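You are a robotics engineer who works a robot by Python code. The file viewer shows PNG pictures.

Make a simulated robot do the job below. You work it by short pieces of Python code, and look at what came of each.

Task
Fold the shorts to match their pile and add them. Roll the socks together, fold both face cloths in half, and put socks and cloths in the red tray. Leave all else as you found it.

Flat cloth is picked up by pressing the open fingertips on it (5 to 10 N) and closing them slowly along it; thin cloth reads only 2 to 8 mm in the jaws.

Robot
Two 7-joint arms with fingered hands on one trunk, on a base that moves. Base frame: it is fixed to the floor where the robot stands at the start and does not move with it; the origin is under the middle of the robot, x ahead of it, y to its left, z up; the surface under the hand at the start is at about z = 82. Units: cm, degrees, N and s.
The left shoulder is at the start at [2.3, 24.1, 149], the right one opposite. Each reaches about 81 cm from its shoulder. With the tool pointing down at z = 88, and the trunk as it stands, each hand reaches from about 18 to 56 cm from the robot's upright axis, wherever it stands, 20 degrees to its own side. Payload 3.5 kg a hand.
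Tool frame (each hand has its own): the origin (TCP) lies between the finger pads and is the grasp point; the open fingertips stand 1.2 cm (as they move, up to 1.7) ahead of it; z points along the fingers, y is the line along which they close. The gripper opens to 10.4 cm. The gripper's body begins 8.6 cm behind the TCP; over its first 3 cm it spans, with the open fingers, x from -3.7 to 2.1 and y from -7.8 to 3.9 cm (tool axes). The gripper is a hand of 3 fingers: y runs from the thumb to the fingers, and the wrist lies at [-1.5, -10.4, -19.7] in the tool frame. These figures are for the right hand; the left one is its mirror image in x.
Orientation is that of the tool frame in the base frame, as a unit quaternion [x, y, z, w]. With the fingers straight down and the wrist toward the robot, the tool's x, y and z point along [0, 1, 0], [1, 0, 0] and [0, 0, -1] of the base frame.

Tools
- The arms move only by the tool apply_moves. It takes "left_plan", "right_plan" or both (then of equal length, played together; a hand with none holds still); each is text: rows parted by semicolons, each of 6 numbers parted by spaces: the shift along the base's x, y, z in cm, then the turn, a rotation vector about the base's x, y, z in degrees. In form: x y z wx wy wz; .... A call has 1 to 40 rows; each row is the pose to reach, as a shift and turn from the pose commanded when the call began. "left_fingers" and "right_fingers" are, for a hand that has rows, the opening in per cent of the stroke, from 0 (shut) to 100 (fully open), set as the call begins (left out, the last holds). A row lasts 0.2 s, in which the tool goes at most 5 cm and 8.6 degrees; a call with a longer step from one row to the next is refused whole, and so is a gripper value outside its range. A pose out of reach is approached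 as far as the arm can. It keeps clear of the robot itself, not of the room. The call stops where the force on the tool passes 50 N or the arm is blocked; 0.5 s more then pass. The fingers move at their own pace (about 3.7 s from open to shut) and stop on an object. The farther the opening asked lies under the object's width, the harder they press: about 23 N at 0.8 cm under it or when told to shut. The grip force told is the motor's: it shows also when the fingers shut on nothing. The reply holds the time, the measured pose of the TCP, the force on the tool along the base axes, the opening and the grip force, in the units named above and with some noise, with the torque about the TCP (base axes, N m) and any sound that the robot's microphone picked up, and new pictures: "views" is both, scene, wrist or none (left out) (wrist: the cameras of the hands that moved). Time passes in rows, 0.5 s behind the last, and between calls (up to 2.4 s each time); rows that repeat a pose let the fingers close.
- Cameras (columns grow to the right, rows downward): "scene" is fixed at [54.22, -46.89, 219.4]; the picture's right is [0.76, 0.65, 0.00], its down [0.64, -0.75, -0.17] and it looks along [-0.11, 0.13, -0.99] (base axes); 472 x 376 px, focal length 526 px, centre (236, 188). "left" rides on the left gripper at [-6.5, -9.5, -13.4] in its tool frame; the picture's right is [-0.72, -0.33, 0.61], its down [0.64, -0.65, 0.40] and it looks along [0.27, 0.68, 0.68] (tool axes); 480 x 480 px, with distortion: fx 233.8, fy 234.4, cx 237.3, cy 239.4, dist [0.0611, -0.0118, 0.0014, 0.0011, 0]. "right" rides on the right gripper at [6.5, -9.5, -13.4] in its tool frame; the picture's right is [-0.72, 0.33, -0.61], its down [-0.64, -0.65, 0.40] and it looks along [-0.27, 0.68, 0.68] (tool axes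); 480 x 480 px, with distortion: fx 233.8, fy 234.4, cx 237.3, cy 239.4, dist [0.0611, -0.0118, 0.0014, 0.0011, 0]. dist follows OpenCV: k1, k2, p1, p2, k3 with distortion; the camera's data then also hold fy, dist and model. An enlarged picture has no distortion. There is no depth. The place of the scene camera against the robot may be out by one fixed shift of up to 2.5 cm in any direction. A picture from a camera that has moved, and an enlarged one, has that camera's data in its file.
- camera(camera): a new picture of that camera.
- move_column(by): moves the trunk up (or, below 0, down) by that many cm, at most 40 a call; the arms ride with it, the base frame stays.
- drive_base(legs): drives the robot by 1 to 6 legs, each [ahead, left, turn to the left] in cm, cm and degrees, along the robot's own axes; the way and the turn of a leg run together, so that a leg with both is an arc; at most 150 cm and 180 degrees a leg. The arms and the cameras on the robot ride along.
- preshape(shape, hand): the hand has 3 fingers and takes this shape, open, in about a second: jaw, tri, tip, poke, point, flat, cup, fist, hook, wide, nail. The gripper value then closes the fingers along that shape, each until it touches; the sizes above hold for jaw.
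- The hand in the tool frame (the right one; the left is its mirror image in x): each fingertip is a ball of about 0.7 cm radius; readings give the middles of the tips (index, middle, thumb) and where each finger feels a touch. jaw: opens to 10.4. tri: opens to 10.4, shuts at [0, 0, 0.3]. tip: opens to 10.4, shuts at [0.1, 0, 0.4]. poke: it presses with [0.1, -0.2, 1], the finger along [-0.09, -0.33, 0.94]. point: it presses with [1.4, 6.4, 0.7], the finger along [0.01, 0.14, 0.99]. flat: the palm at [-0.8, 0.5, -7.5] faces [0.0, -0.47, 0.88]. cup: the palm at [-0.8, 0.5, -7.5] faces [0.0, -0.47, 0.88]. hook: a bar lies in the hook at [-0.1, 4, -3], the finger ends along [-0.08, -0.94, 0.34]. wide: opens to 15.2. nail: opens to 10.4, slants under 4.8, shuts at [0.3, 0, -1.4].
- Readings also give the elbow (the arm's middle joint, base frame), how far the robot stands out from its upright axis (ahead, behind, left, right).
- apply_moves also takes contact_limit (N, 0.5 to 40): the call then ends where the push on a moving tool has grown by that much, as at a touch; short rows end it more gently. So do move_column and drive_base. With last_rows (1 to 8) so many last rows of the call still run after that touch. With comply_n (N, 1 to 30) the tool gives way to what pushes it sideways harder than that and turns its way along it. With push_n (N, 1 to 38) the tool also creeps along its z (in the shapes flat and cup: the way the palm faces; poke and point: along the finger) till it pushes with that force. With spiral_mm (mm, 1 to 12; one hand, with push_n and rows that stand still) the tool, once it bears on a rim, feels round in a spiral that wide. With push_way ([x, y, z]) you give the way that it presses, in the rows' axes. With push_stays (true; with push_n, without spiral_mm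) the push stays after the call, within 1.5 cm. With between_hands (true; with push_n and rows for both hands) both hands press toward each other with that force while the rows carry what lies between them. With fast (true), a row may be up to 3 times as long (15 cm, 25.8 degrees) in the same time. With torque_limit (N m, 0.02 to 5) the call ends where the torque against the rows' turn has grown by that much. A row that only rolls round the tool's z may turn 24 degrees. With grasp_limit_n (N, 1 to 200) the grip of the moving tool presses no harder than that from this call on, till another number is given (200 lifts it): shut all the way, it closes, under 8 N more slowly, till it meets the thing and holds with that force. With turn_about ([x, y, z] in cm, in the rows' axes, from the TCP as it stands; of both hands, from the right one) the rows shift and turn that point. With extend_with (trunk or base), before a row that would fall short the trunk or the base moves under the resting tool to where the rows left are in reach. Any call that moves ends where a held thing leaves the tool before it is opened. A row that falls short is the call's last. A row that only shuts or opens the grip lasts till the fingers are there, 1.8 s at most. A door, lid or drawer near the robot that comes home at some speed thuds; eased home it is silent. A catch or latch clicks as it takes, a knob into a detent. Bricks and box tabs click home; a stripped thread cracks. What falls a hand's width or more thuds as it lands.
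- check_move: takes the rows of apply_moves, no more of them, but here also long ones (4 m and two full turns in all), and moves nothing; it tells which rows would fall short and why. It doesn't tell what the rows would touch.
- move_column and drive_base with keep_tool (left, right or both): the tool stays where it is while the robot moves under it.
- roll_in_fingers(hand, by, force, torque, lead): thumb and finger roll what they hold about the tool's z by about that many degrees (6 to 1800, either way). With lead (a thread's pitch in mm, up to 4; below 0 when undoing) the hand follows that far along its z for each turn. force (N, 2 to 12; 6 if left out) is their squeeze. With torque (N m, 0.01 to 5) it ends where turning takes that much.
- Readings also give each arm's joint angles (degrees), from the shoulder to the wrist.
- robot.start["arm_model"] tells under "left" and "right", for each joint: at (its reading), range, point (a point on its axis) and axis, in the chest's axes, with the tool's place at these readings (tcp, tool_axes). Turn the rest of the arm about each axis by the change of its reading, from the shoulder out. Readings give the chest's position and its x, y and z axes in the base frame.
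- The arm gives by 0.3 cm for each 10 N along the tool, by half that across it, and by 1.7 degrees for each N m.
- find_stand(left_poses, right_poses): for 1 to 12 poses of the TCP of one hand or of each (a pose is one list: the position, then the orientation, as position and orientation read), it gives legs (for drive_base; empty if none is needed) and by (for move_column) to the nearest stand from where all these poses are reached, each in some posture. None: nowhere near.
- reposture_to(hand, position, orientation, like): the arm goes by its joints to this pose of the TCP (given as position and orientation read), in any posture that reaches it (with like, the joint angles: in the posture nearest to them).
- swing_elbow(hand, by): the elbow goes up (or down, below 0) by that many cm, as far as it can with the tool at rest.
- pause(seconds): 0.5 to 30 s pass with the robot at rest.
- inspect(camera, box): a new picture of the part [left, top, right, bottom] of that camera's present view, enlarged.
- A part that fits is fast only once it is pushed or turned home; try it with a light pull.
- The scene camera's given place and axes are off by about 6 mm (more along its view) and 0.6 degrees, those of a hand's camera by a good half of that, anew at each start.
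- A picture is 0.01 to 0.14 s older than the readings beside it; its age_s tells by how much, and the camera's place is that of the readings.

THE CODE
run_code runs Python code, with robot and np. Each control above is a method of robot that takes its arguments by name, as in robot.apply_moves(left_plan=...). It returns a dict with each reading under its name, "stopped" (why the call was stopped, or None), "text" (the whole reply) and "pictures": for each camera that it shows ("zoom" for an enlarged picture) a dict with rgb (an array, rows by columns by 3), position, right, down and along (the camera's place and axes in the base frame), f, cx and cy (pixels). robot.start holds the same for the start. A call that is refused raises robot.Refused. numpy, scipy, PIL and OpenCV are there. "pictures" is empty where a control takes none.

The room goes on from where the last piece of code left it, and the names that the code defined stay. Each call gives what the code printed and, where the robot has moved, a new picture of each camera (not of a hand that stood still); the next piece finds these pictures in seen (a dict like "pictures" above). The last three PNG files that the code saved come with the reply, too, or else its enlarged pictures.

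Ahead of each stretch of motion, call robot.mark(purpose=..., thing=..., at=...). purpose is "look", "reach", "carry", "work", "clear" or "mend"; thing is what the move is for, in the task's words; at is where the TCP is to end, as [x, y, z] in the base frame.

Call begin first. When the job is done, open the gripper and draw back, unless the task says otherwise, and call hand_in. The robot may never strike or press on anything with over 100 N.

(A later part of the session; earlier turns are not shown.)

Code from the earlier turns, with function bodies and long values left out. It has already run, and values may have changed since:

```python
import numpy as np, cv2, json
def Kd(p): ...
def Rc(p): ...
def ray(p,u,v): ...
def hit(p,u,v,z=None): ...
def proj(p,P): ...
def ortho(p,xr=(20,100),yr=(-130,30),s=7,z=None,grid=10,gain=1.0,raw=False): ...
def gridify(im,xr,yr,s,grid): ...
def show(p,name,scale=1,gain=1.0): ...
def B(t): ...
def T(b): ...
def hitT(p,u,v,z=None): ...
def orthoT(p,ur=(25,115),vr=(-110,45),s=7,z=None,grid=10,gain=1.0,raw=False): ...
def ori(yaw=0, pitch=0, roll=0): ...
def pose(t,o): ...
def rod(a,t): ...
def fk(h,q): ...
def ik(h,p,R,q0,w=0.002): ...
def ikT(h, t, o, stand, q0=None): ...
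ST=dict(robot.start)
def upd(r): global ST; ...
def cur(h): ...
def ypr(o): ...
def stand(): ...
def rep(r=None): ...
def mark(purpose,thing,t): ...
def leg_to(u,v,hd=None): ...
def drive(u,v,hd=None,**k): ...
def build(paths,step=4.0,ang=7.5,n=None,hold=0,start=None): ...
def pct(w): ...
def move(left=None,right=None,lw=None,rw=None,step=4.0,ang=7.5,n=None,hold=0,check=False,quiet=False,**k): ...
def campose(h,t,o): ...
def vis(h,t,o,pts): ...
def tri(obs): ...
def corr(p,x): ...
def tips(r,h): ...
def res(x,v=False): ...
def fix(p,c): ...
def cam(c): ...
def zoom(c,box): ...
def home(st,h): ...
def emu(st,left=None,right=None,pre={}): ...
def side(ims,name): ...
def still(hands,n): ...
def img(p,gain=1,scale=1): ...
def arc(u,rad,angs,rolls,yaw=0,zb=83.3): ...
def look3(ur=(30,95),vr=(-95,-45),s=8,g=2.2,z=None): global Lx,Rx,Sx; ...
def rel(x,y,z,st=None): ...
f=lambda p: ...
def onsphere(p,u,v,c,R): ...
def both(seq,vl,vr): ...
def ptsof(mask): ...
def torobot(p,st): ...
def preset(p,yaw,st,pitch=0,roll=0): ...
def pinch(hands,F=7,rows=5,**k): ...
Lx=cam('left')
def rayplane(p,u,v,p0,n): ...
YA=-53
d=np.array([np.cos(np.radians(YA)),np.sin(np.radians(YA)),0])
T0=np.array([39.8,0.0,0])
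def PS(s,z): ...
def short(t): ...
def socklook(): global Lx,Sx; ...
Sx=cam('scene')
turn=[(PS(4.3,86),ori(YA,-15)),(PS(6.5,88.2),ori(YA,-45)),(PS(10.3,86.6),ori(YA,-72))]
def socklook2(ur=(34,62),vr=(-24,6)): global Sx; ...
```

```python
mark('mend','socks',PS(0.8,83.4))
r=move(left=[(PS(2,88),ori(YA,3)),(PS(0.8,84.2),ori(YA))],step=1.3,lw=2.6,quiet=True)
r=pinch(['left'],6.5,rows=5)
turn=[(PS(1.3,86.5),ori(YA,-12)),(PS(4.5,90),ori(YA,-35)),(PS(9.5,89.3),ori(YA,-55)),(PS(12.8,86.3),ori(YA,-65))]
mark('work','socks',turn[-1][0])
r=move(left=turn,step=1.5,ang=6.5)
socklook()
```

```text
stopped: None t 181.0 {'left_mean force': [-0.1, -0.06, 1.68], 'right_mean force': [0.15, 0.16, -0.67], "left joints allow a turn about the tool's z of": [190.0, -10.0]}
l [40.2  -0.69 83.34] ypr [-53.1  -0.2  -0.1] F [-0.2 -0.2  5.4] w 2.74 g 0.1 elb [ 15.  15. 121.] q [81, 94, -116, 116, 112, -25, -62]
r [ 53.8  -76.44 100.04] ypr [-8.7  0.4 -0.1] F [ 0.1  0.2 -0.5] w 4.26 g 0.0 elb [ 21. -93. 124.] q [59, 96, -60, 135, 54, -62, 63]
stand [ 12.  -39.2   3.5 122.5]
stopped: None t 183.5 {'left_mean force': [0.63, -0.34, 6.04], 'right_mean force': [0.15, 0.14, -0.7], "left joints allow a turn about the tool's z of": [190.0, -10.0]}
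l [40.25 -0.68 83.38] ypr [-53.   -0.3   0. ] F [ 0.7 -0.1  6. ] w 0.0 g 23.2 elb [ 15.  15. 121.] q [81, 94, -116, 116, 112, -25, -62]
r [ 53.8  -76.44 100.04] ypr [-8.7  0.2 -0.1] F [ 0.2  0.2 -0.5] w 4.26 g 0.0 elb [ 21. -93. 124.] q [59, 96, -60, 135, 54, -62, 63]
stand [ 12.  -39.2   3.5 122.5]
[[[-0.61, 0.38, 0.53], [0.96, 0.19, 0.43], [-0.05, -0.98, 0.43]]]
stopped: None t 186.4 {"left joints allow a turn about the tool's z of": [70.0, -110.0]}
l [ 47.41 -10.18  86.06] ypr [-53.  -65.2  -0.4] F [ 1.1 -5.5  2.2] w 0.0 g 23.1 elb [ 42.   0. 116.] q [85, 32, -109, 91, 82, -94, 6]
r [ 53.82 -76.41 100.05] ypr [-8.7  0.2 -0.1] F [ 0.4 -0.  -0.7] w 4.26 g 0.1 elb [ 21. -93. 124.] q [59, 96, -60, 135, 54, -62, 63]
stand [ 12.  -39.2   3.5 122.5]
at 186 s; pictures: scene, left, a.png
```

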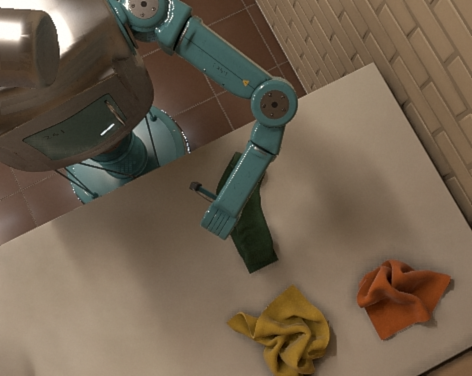

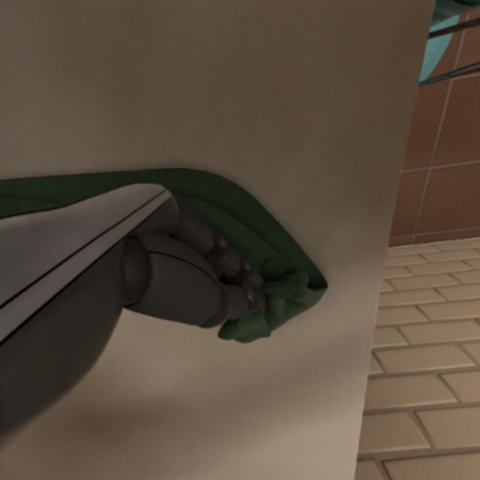

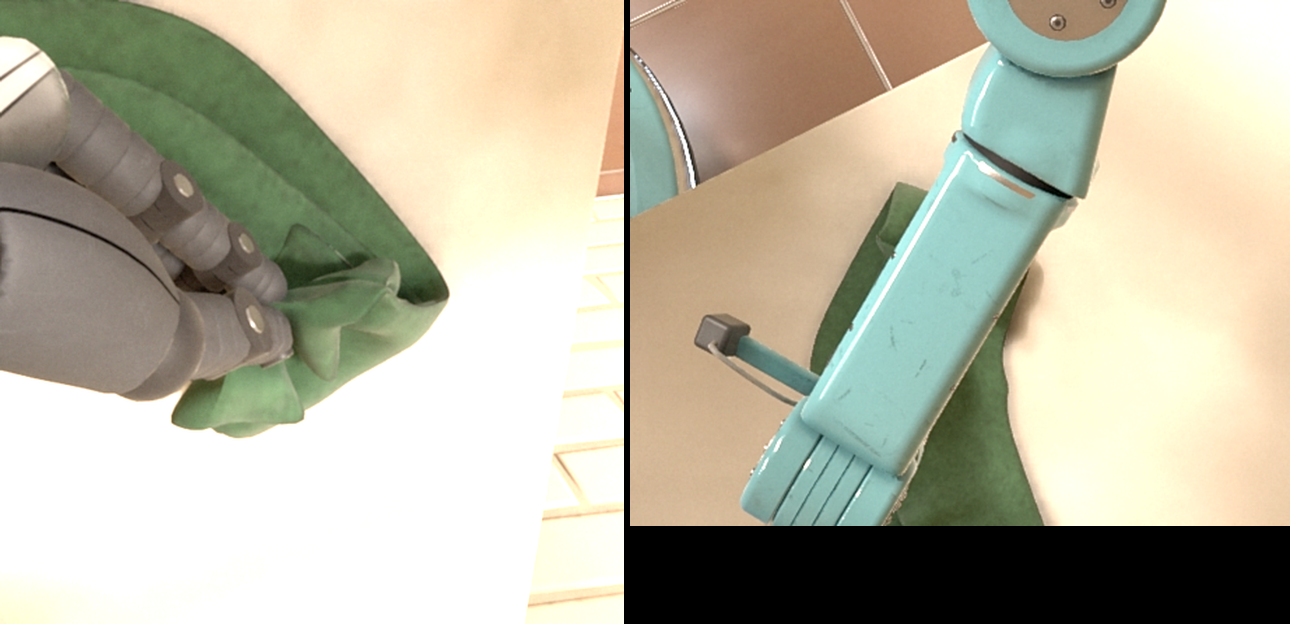

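```python
mark('clear','socks',PS(9,91.5))
r=move(left=[(PS(13.2,86.4),ori(YA,-58))],n=3,lw=2.0,quiet=True)
r=move(left=[(PS(15,85.8),ori(YA,-35)),(PS(17.5,85.3),ori(YA,-15)),(PS(17,89),ori(YA,-5))],step=1.3,quiet=True)
r=move(left=[(PS(10,91.5),ori(YA,8))],step=2.5,lw=8)
socklook2()
```

```text
stopped: None t 191.4 {"left joints allow a turn about the tool's z of": [190.0, 0.0]}
l [45.9  -7.99 91.52] ypr [-52.9   7.9  -0.1] F [ 0.1  0.4 -0.2] w 8.09 g 0.1 elb [ 17.  15. 121.] q [74, 91, -95, 125, 104, -27, -41]
r [ 53.81 -76.43 100.04] ypr [-8.7  0.2 -0.1] F [ 1.1 -0.6 -0.8] w 4.26 g 0.1 elb [ 21. -93. 124.] q [59, 96, -60, 135, 54, -62, 63]
stand [ 12.  -39.2   3.5 122.5]
at 191 s; pictures: scene, left, a.png, o1.png
```

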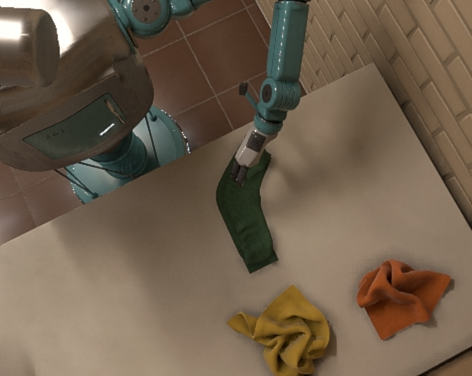

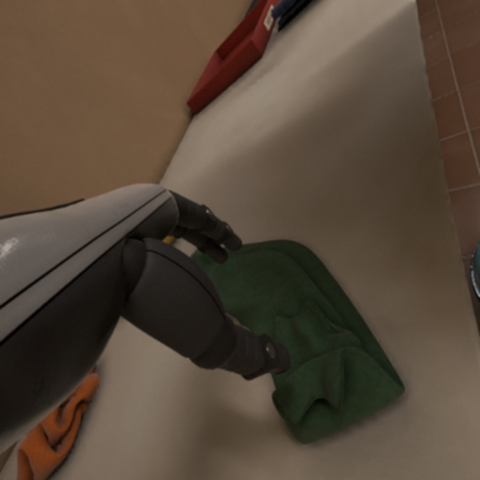

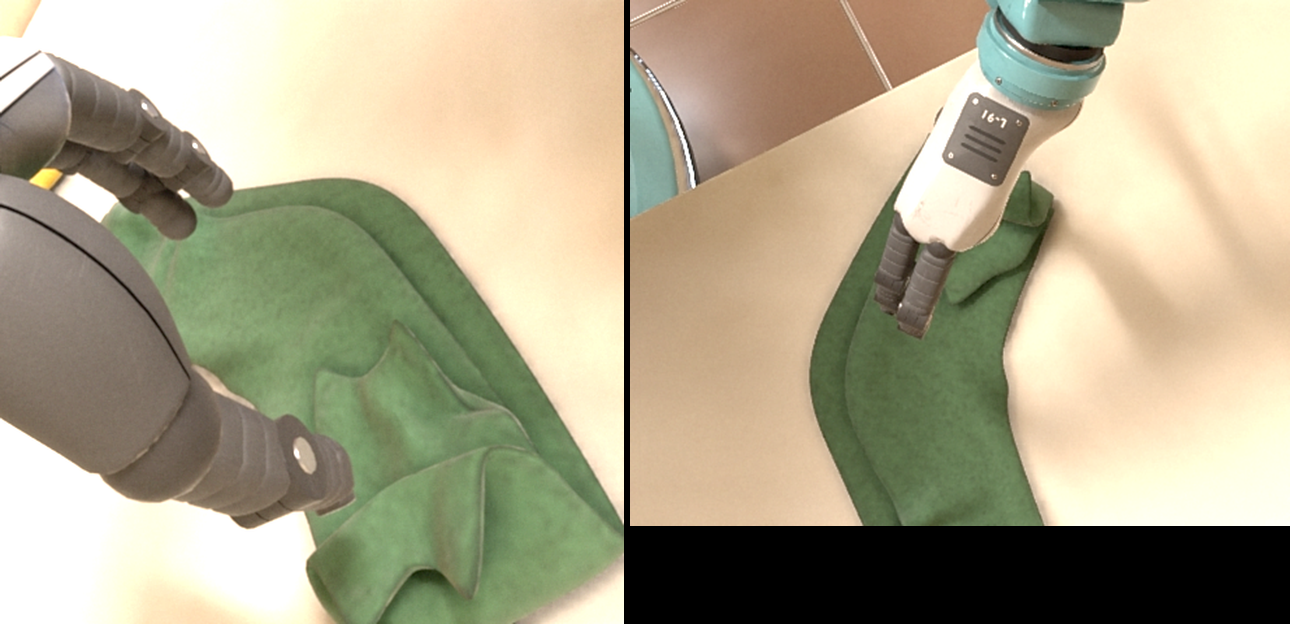

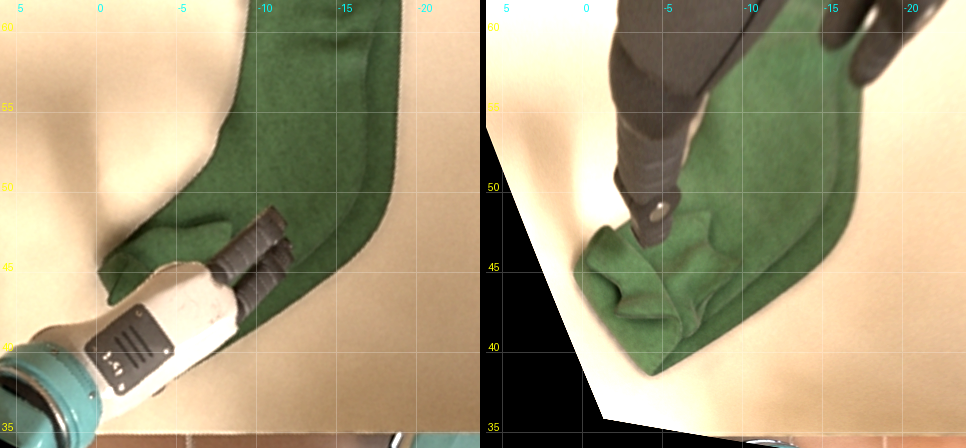

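```python
def sl(p): 
    q=np.array(p)[:2]-T0[:2]; return (q@d[:2]).round(1),(q@np.array([-d[1],d[0]])).round(1)
print(sl(hitT(Lx,304,442,82.9)),sl(hitT(Lx,405,391,82.9)),sl(hitT(Lx,275,392,84)),sl(hitT(Lx,343,348,84)),sl(hitT(Lx,300,301,83.3)))
mark('reach','socks',PS(4,83.7))
r=move(left=[(PS(5,88.5),ori(YA,8)),(PS(3.9,84.8),ori(YA,8))],step=1.3,lw=3.0,quiet=True)
r=upd(robot.apply_moves(**still(['left'],6),push_n=6.5)); rep(r)
socklook()
```

```text
(np.float64(2.7), np.float64(4.5)) (np.float64(2.7), np.float64(-3.5)) (np.float64(6.0), np.float64(4.9)) (np.float64(6.1), np.float64(-1.9)) (np.float64(11.7), np.float64(-0.6))
stopped: None t 195.4 {'left_mean force': [0.3, 0.65, 0.49], 'left_touch': [None, None, [-0.37, -2.62, 1.1]], 'right_mean force': [0.53, -1.12, -0.45], "left joints allow a turn about the tool's z of": [200.0, -10.0]}
l [42.18 -3.22 83.61] ypr [-52.9   7.8  -0.2] F [-0.3  0.6  3.3] w 2.87 g 0.1 elb [ 16.  15. 120.] q [68, 91, -107, 114, 136, -20, -85]
r [ 53.8  -76.43 100.05] ypr [-8.7  0.3 -0.2] F [ 0.8 -0.8 -0.5] w 4.26 g 0.2 elb [ 21. -93. 124.] q [59, 96, -60, 135, 54, -62, 63]
stand [ 12.  -39.2   3.5 122.5]
at 195 s; pictures: scene, left, a.png
```

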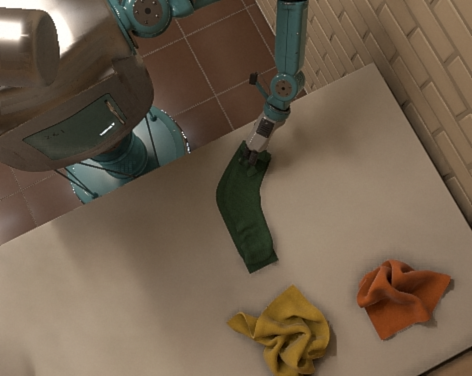

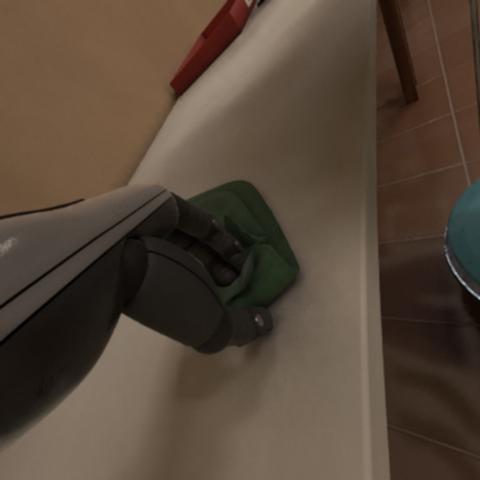

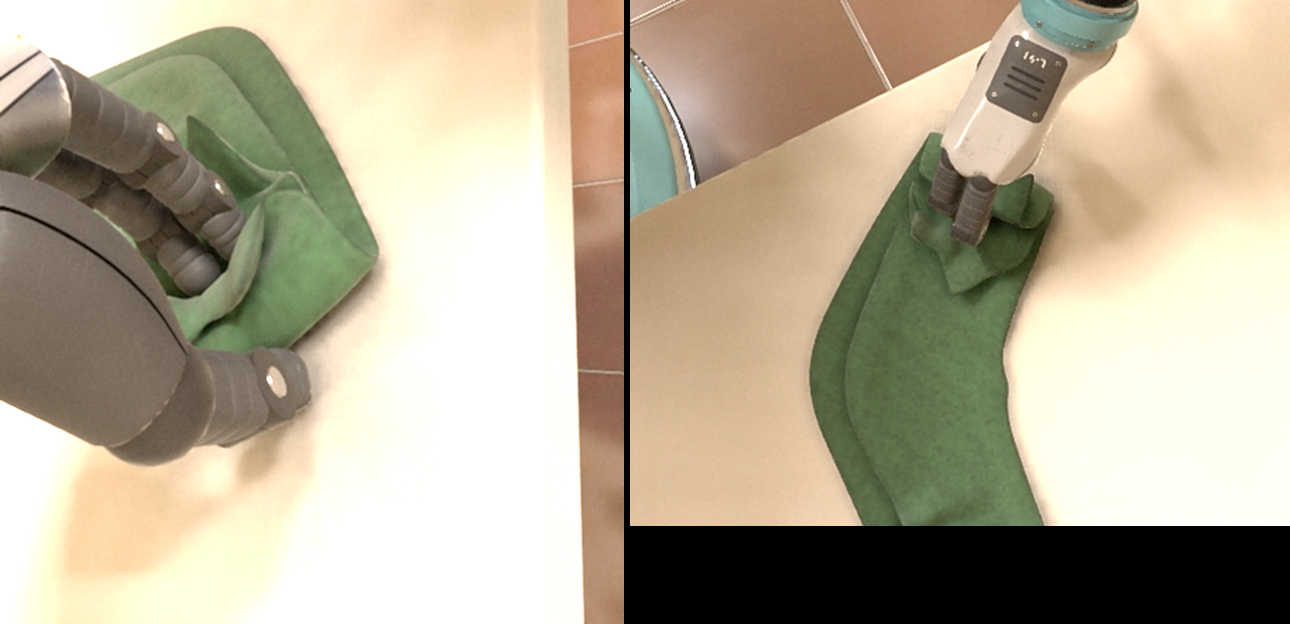

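```python
mark('work','socks',PS(12,86.3))
r=upd(robot.apply_moves(**still(['left'],3),push_n=5,left_fingers=0)); rep(r); print(ST['left_fingertips'])
a0=zoom('left',[150,170,400,420])
r=move(left=[(PS(4.3,85.8),ori(YA,-10)),(PS(6.3,88),ori(YA,-35))],step=1.5,ang=6.5)
a1=zoom('left',[150,170,400,420]); side([img(a0,3,1.3),img(a1,3,1.3)],'a.png')
```

```text
stopped: None t 197.9 {'left_mean force': [0.5, 0.03, 4.43], 'right_mean force': [0.52, -1.1, -0.5], "left joints allow a turn about the tool's z of": [200.0, -10.0]}
l [42.26 -3.25 83.58] ypr [-53.    8.1  -0.1] F [0.7 0.9 4.7] w 0.03 g 22.9 elb [ 16.  15. 120.] q [68, 91, -107, 114, 137, -19, -86]
r [ 53.8  -76.44 100.04] ypr [-8.7  0.2 -0.1] F [ 0.9 -0.8 -0.5] w 4.26 g 0.1 elb [ 21. -93. 124.] q [59, 96, -60, 135, 54, -62, 63]
stand [ 12.  -39.2   3.5 122.5]
[[-0.59, 0.92, 0.39], [1.09, 0.75, 0.36], [-0.14, -0.77, 0.32]]
stopped: None t 200.2 {"left joints allow a turn about the tool's z of": [180.0, -150.0]}
l [43.55 -5.07 87.86] ypr [-52.8 -35.2   0. ] F [ 0.4 -3.4  1.3] w 0.0 g 23.3 elb [ 28.  13. 118.] q [79, 69, -95, 121, 73, -73, -2]
r [ 53.85 -76.44 100.02] ypr [-8.7  0.2 -0.1] F [ 0.8 -1.7 -0.2] w 4.26 g 0.1 elb [ 21. -93. 124.] q [59, 96, -60, 135, 54, -62, 63]
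stand [ 12.  -39.2   3.5 122.5]
at 201 s; pictures: scene, left, a.png
```

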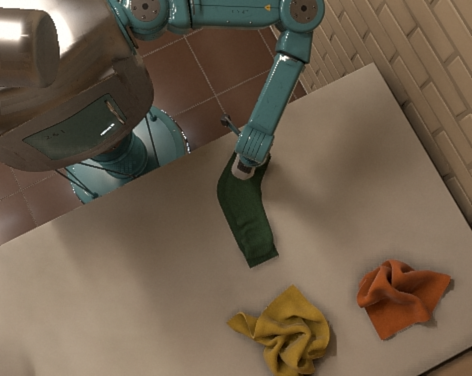

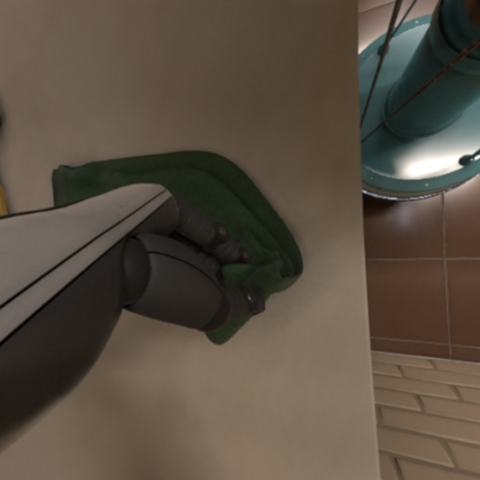

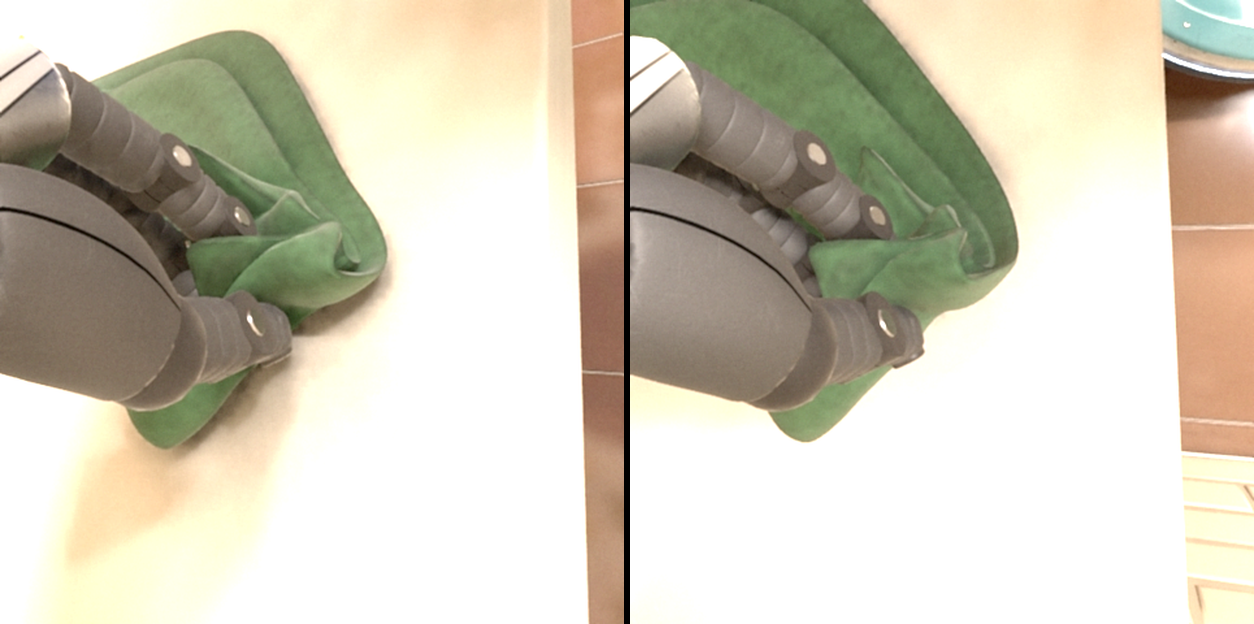

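```python
r=move(left=[(PS(9,87.8),ori(YA,-55)),(PS(11.6,85.8),ori(YA,-72))],step=1.5,ang=6.5,quiet=True)
a0=zoom('left',[150,170,400,420]); img(a0,3,1.3).save('b.png')
mark('clear','socks',PS(10,91.5))
r=move(left=[(PS(12.0,86.3),ori(YA,-70))],n=3,lw=2.0,quiet=True)
r=move(left=[(PS(14.8,87.3),ori(YA,-64)),(PS(14,91.5),ori(YA,-30)),(PS(9,91.5),ori(YA,8))],step=2.2,lw=4)
socklook2()
```

```text
stopped: None t 207.2 {"left joints allow a turn about the tool's z of": [180.0, 0.0]}
l [45.27 -7.14 91.44] ypr [-53.2   7.9  -0. ] F [0.  0.4 0. ] w 3.93 g 0.1 elb [ 16.  15. 122.] q [68, 93, -90, 124, 108, -27, -46]
r [ 53.84 -76.43 100.02] ypr [-8.7  0.2 -0.1] F [ 0.4  0.5 -0.2] w 4.26 g 0.1 elb [ 21. -93. 124.] q [59, 96, -60, 135, 54, -62, 63]
stand [ 12.  -39.2   3.5 122.5]
at 207 s; pictures: scene, left, b.png, a.png, o1.png
```

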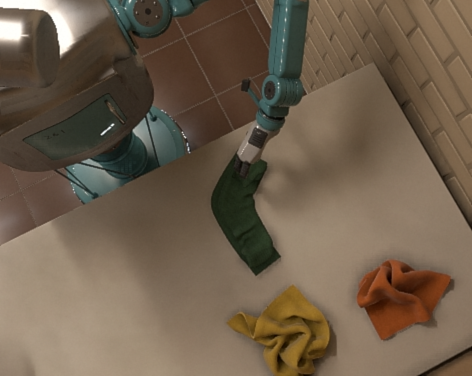

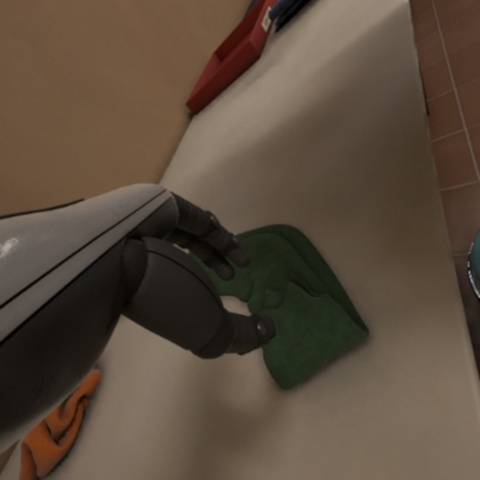

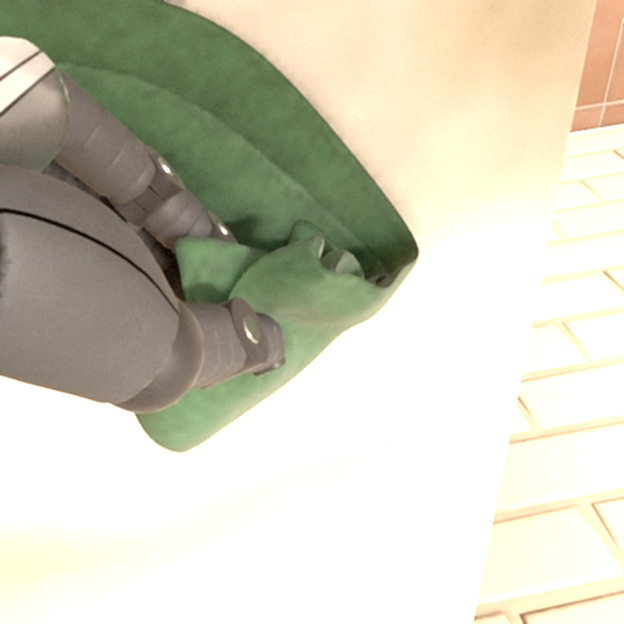

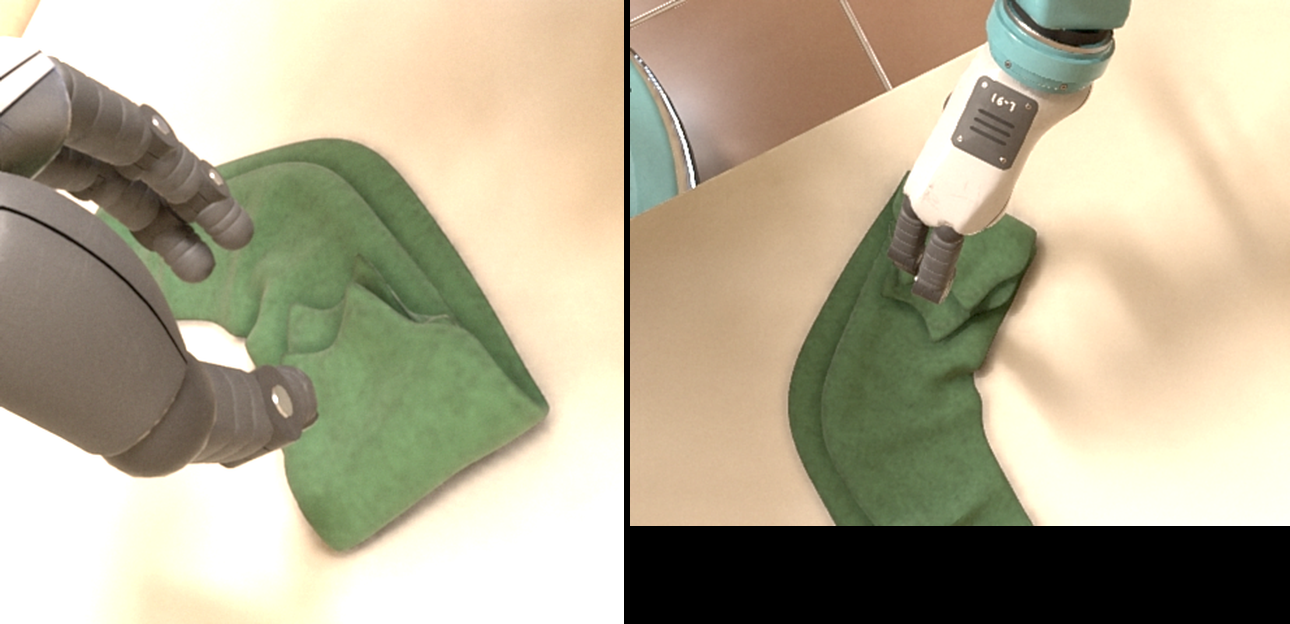

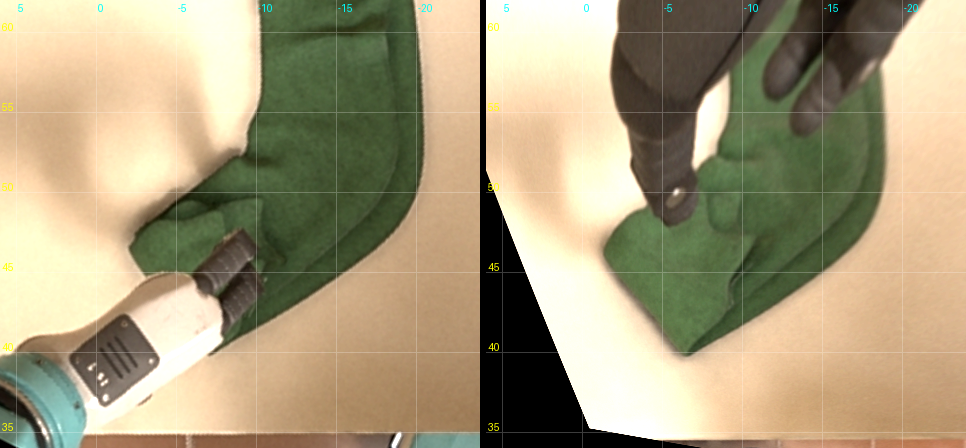

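```python
print(sl(hitT(Lx,285,390,82.9)),sl(hitT(Lx,369,334,82.9)),sl(hitT(Lx,291,283,83.5)),sl(hitT(Lx,267,310,83.5)),sl(hitT(Lx,268,290,83.2)))
l_=np.array([-d[1],d[0],0])
def PL(s,l,z): return T0+d*s+l_*l+[0,0,z]
mark('reach','socks',PL(6.4,0.4,83.6))
r=move(left=[(PL(7,0.4,88),ori(YA,8)),(PL(6.4,0.4,84.3),ori(YA,8))],step=1.5,lw=3.2,quiet=True)
r=upd(robot.apply_moves(**still(['left'],4),push_n=6)); rep(r)
mark('work','socks',PL(16.5,0.4,86))
r=upd(robot.apply_moves(**still(['left'],3),push_n=5,left_fingers=0)); rep(r); print(ST['left_fingertips'])
a0=zoom('left',[150,170,400,420])
r=move(left=[(PL(6.6,0.4,86.5),ori(YA,-8)),(PL(9,0.4,90),ori(YA,-35)),(PL(13.5,0.4,89.8),ori(YA,-62)),(PL(16.3,0.4,86.6),ori(YA,-72))],step=1.5,ang=6.5)
a1=zoom('left',[150,170,400,420]); side([img(a0,3,1.3),img(a1,3,1.3)],'a.png')
```

```text
(np.float64(5.0), np.float64(4.5)) (np.float64(5.3), np.float64(-3.9)) (np.float64(12.7), np.float64(-0.7)) (np.float64(11.8), np.float64(3.0)) (np.float64(14.0), np.float64(2.1))
stopped: None t 210.2 {'left_mean force': [-0.11, 0.93, 1.55], 'right_mean force': [0.82, 0.36, -0.18], "left joints allow a turn about the tool's z of": [180.0, 0.0]}
l [44.03 -4.98 83.63] ypr [-53.3   8.    0.1] F [-0.8  1.4  4.2] w 3.1 g 0.1 elb [ 18.  15. 120.] q [60, 88, -96, 114, 127, -18, -74]
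r [ 53.78 -76.43 100.05] ypr [-8.7  0.4 -0.1] F [ 0.8  0.9 -0.1] w 4.26 g 0.0 elb [ 21. -93. 124.] q [59, 96, -60, 135, 54, -62, 63]
stand [ 12.  -39.2   3.5 122.5]
stopped: None t 212.6 {'left_mean force': [0.51, -0.13, 4.63], 'right_mean force': [0.83, 0.36, -0.19], "left joints allow a turn about the tool's z of": [180.0, 0.0]}
l [44.04 -5.06 83.79] ypr [-52.8   8.3   0.1] F [ 0.4 -0.   4.7] w 0.0 g 22.5 elb [ 18.  15. 120.] q [60, 88, -96, 114, 127, -18, -74]
r [ 53.8  -76.44 100.05] ypr [-8.7  0.4 -0.1] F [0.5 0.5 0. ] w 4.26 g 0.1 elb [ 21. -93. 124.] q [59, 96, -60, 135, 54, -62, 63]
stand [ 12.  -39.2   3.5 122.5]
[[-0.56, 0.29, 0.34], [0.96, 0.44, 0.33], [0.15, -1.08, 0.52]]
stopped: None t 215.9 {"left joints allow a turn about the tool's z of": [50.0, -100.0]}
l [ 49.9  -12.72  86.35] ypr [-53.8 -72.   -1.1] F [ 1.1 -6.   2.4] w 0.0 g 22.5 elb [ 43.  -5. 113.] q [78, 22, -100, 76, 78, -104, 1]
r [ 53.8  -76.41 100.06] ypr [-8.7  0.4 -0.1] F [ 0.3  0.1 -0.9] w 4.26 g 0.2 elb [ 21. -93. 124.] q [59, 96, -60, 135, 54, -62, 63]
stand [ 12.  -39.2   3.5 122.5]
at 217 s; pictures: scene, left, a.png
```

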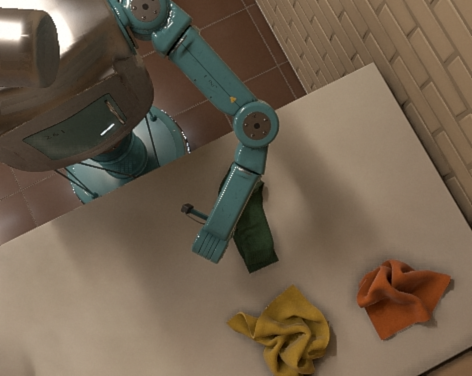

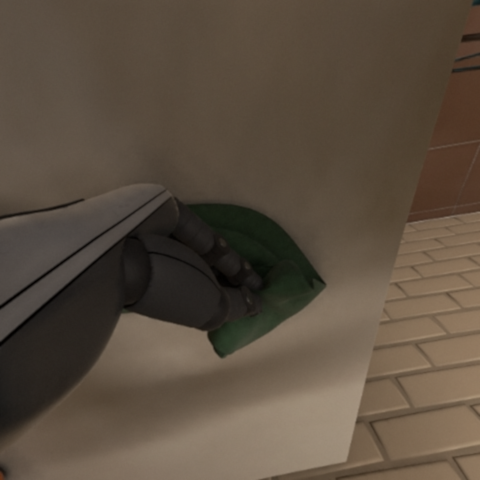

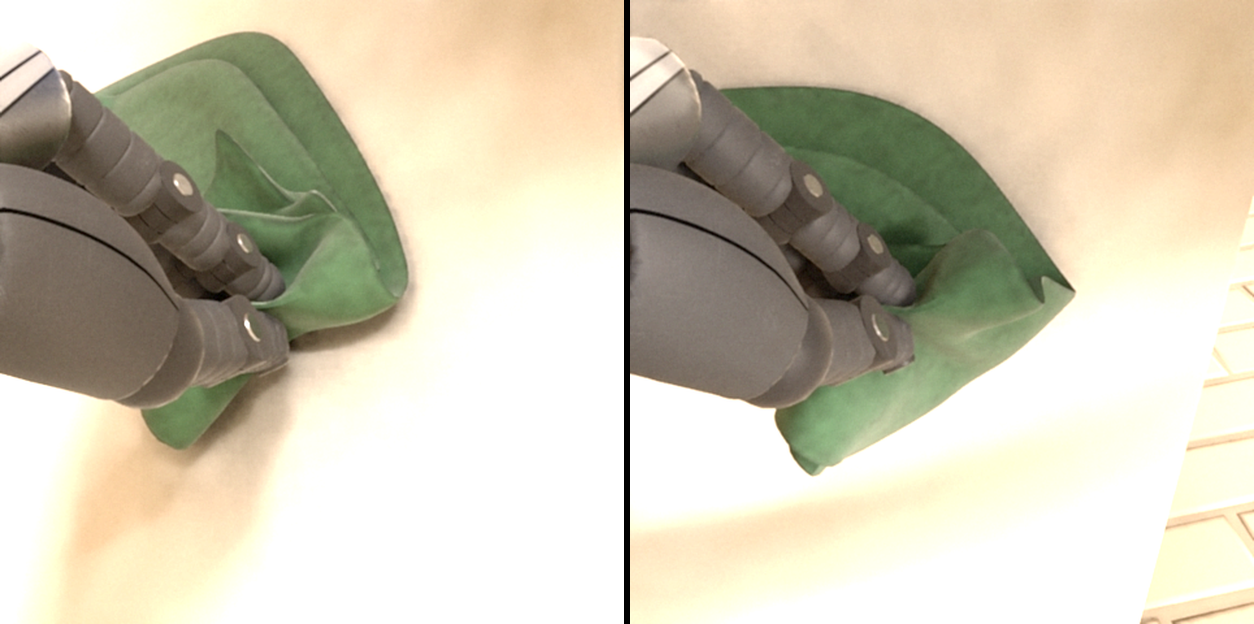

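```python
Lx=cam('left'); print(sl(hitT(Lx,326,285,82.7)),sl(hitT(Lx,222,357,83.2)))
mark('clear','socks',PL(14,0.4,91.5))
r=move(left=[(PL(16.6,0.4,86.6),ori(YA,-70))],n=3,lw=2.0,quiet=True)
r=move(left=[(PL(19.5,0.4,87.8),ori(YA,-64)),(PL(18.5,0.4,92),ori(YA,-30)),(PL(13,0.4,92),ori(YA,8))],step=2.2,lw=4.5)
socklook2(ur=(38,66),vr=(-26,4))
```

```text
(np.float64(7.7), np.float64(-3.0)) (np.float64(8.7), np.float64(10.5))
stopped: None t 223.0 {"left joints allow a turn about the tool's z of": [190.0, 0.0]}
l [ 47.92 -10.21  91.98] ypr [-53.    8.    0.2] F [0.5 0.8 0. ] w 4.29 g 0.0 elb [ 19.  15. 120.] q [63, 86, -81, 125, 95, -29, -30]
r [ 53.81 -76.44 100.04] ypr [-8.7  0.2 -0.1] F [-0.4 -0.3 -0.9] w 4.26 g 0.0 elb [ 21. -93. 124.] q [59, 96, -60, 135, 54, -62, 63]
stand [ 12.  -39.2   3.5 122.5]
at 223 s; pictures: scene, left, a.png, o1.png
```

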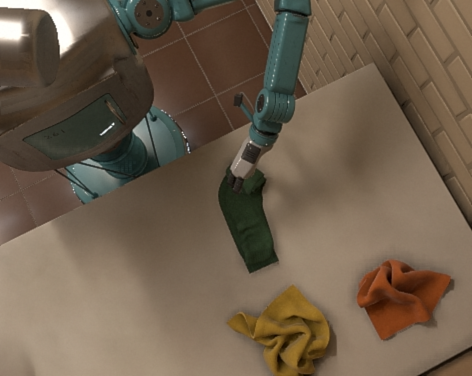

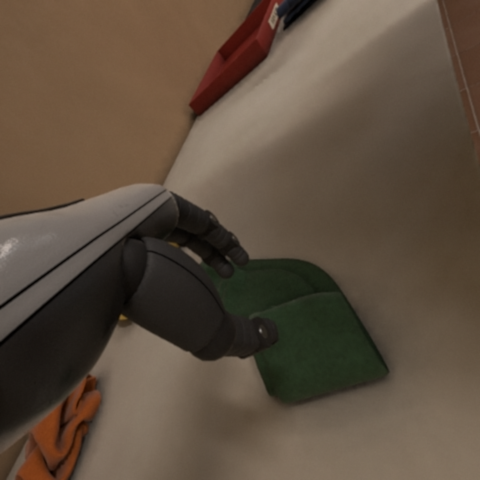

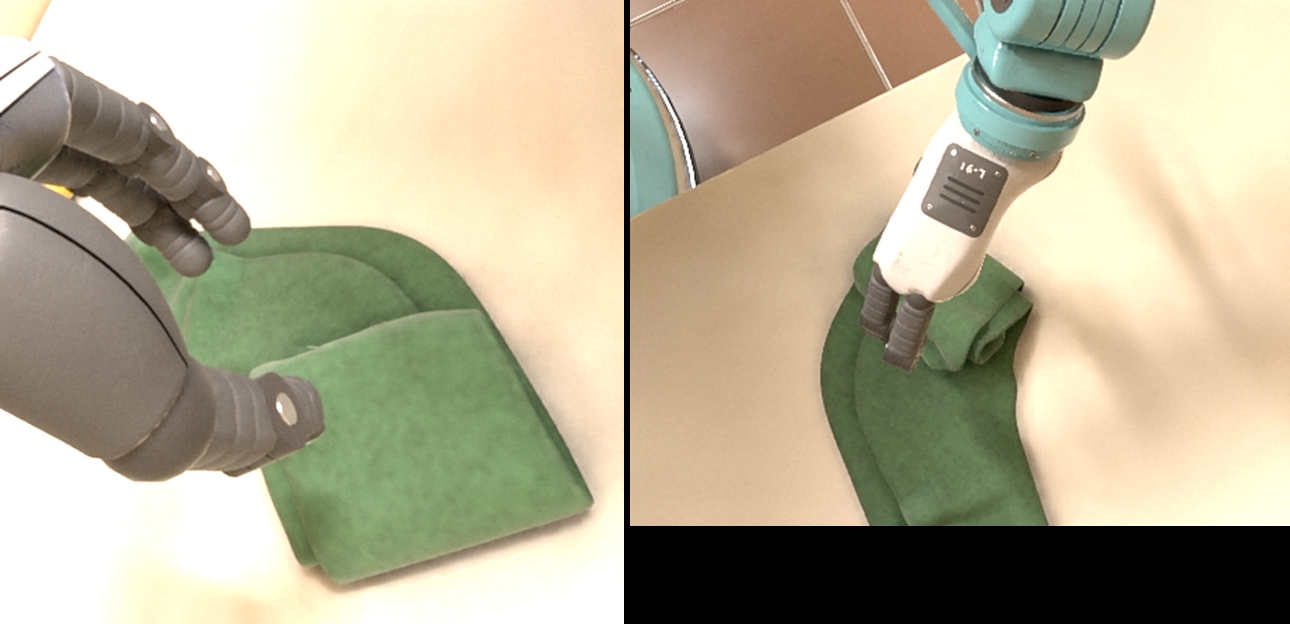

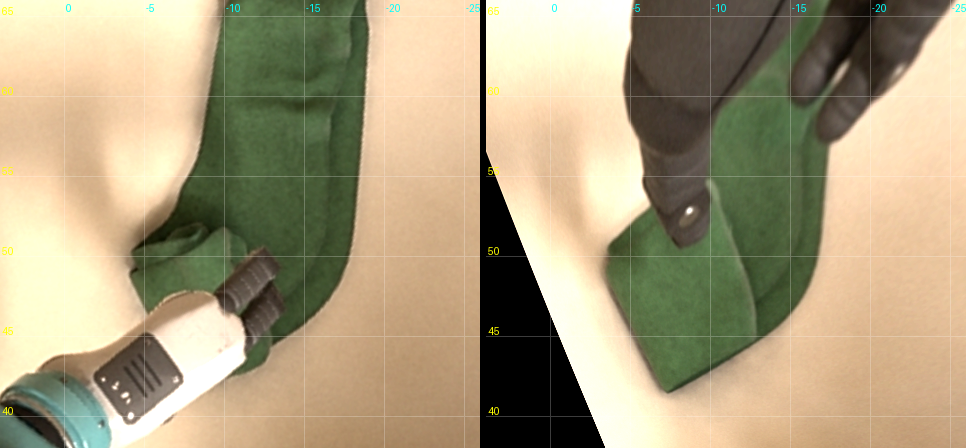

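```python
def chk(h,path):
    p0,o0=cur(h)
    t=robot.check_move(**{h+'_plan':'; '.join(' '.join(f'{x:.2f}' for x in np.r_[B(np.array(p)-p0),np.degrees((o*o0.inv()).as_rotvec())]) for p,o in path)})['text']
    return short(t)
for pos in([56,-14],[51,-11],[47,-7]):
    for yaw in(-5,-20,-35):
        print(pos,yaw,[chk('left',[([46,-7,84],ori(-66,12)),([48,-9,90],ori(-45,-25)),(pos+[87],ori(yaw,pt))]) for pt in(-50,-60,-72)])
Sx=zoom('scene',[190,110,310,290])
print(hitT(Lx,388,372,82.8),hitT(Lx,286,403,83.2),hitT(Lx,341,293,83.8),hitT(Lx,250,318,84.8))
```

```text
[56, -14] -5 ['ok', 'ok', 'ok']
[56, -14] -20 ['ok', 'ok', 'ok']
[56, -14] -35 ['ok', 'ok', 'ok']
[51, -11] -5 ['ok', 'ok', 'ok']
[51, -11] -20 ['ok', 'ok', 'ok']
[51, -11] -35 ['ok', 'ok', 'ok']
[47, -7] -5 ['ok', 'ok', 'ok']
[47, -7] -20 ['ok', 'ok', 'ok']
[47, -7] -35 ['ok', 'ok', 'ok']
[41.64126439 -7.38866745 82.8       ] [49.00962461 -3.48374825 83.2       ] [ 44.54786357 -12.65573234  83.8       ] [53.37713965 -9.53458076 84.8       ]
at 223 s; pictures: scene, 433_zoom.png
```

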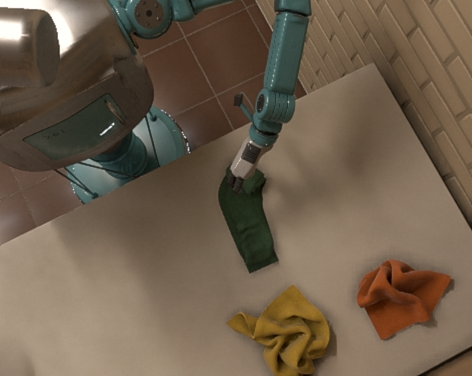

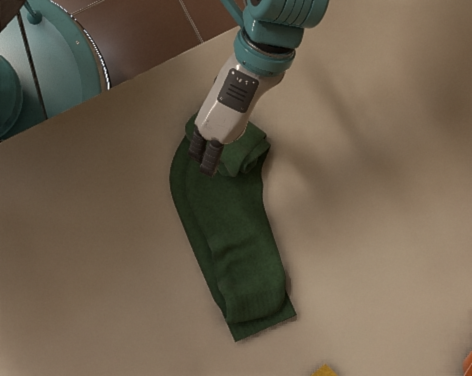

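```python
mark('reach','socks',[45.8,-6.8,83.8])
r=move(left=[([46.1,-7.4,88.5],ori(-62,12)),([45.75,-6.7,84.5],ori(-62,12))],step=1.5,lw=3.4,quiet=True)
r=upd(robot.apply_moves(**still(['left'],4),push_n=6)); rep(r)
mark('work','socks',[56.3,-12.6,87.4])
r=upd(robot.apply_moves(**still(['left'],3),push_n=5,left_fingers=0)); rep(r); print(ST['left_fingertips'])
a0=zoom('left',[150,170,400,420])
pa=[([45.9,-7,87],ori(-62,-3)),([47.5,-8.5,90.5],ori(-50,-32)),([52.5,-11.3,90.8],ori(-22,-60)),([56.3,-12.6,87.5],ori(-4,-72))]
r=move(left=pa,step=1.5,ang=6.5,check=True)
if 'every' in r['text']: r=move(left=pa,step=1.5,ang=6.5)
a1=zoom('left',[150,170,400,420]); side([img(a0,3,1.3),img(a1,3,1.3)],'a.png')
```

```text
stopped: None t 225.8 {'left_mean force': [0.17, 0.82, 0.88], 'right_mean force': [-0.16, -0.53, -0.74], "left joints allow a turn about the tool's z of": [170.0, -20.0]}
l [45.86 -6.76 83.95] ypr [-61.6  11.8  -0.1] F [-0.4  0.8  1.9] w 3.27 g 0.0 elb [ 20.  15. 118.] q [51, 83, -84, 108, 136, -27, -86]
r [ 53.8  -76.42 100.05] ypr [-8.7  0.2 -0.1] F [ 0.2 -0.4 -0.7] w 4.26 g 0.0 elb [ 21. -93. 124.] q [59, 96, -60, 135, 54, -62, 63]
stand [ 12.  -39.2   3.5 122.5]
stopped: None t 228.2 {'left_mean force': [-0.04, 0.09, 5.18], 'right_mean force': [-0.12, -0.52, -0.77], "left joints allow a turn about the tool's z of": [170.0, -20.0]}
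l [45.87 -6.84 84.07] ypr [-61.6  11.8  -0.2] F [-0.4  0.   5. ] w 0.0 g 23.4 elb [ 19.  15. 118.] q [51, 83, -84, 108, 136, -27, -86]
r [ 53.79 -76.44 100.04] ypr [-8.7  0.4 -0.1] F [ 0.3 -0.4 -0.8] w 4.26 g 0.1 elb [ 21. -93. 124.] q [59, 96, -60, 135, 54, -62, 63]
stand [ 12.  -39.2   3.5 122.5]
[[-0.57, 0.81, 0.45], [1.11, 0.68, 0.28], [0.05, -0.7, 0.28]]
rows 17 left hand would fall short: row 17 (row 17: the arm is stretched; short by 0.5 cm and 2.0 degrees; the last pose is in reach with the trunk moved by -10.0 cm; with extend_with the robot looks for a place from which the rows are in reach)
left fingertips at the last pose, as now bent (base frame): [[46.6, -33.7, 86.3], [47.5, -32.3, 86.6], [46.6, -33.1, 87.8]]
at 230 s; pictures: scene, left, a.png
```

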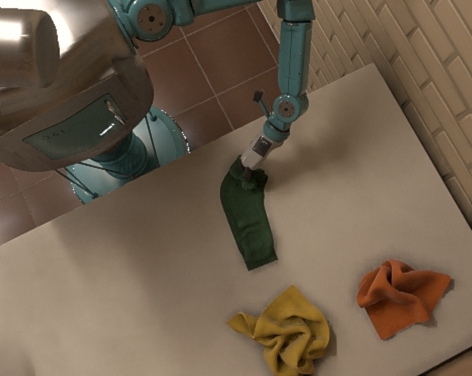

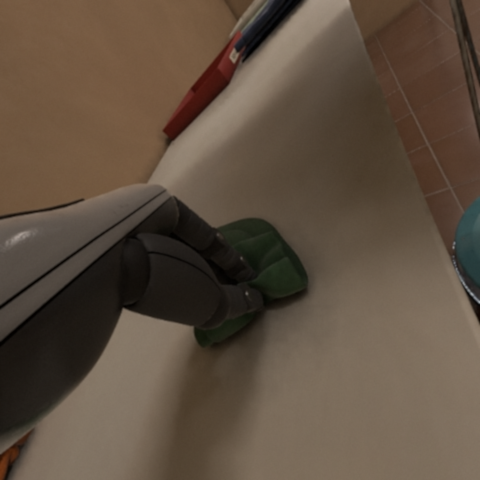

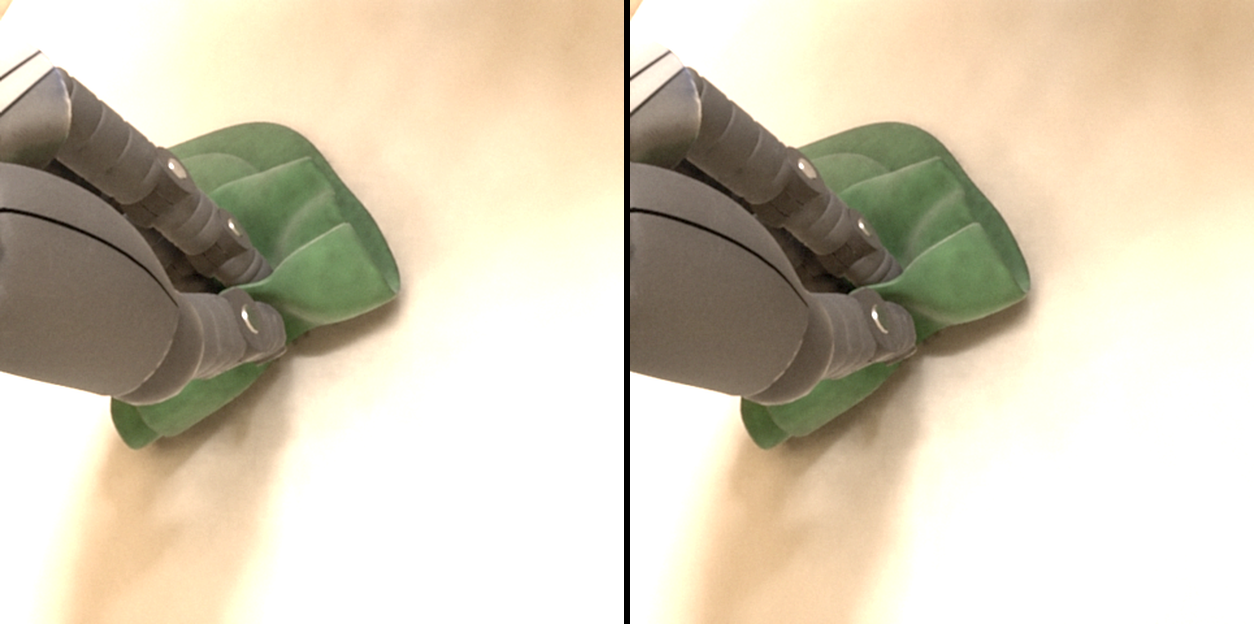

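```python
r=move(left=[([45.9,-7,86.8],ori(-62,0)),([46.5,-7.7,88.6],ori(-58,-14))],step=1.2,ang=6.5)
a1=zoom('left',[190,190,350,350]); b=zoom('scene',[215,150,295,214]); side([img(a1,3,1.3),img(b,2.4,1.4)],'a.png')
```

```text
stopped: None t 234.1 {"left joints allow a turn about the tool's z of": [180.0, -100.0]}
l [46.51 -7.66 88.3 ] ypr [-58.4 -14.1   0.1] F [-0.  -1.   0.1] w 0.0 g 22.9 elb [ 24.  14. 118.] q [68, 76, -84, 121, 80, -54, -18]
r [ 53.8  -76.4  100.06] ypr [-8.7  0.2 -0.1] F [ 0.2 -0.8 -0.5] w 4.26 g 0.0 elb [ 21. -93. 124.] q [59, 96, -60, 135, 54, -62, 63]
stand [ 12.  -39.2   3.5 122.5]
at 234 s; pictures: scene, left, a.png
```

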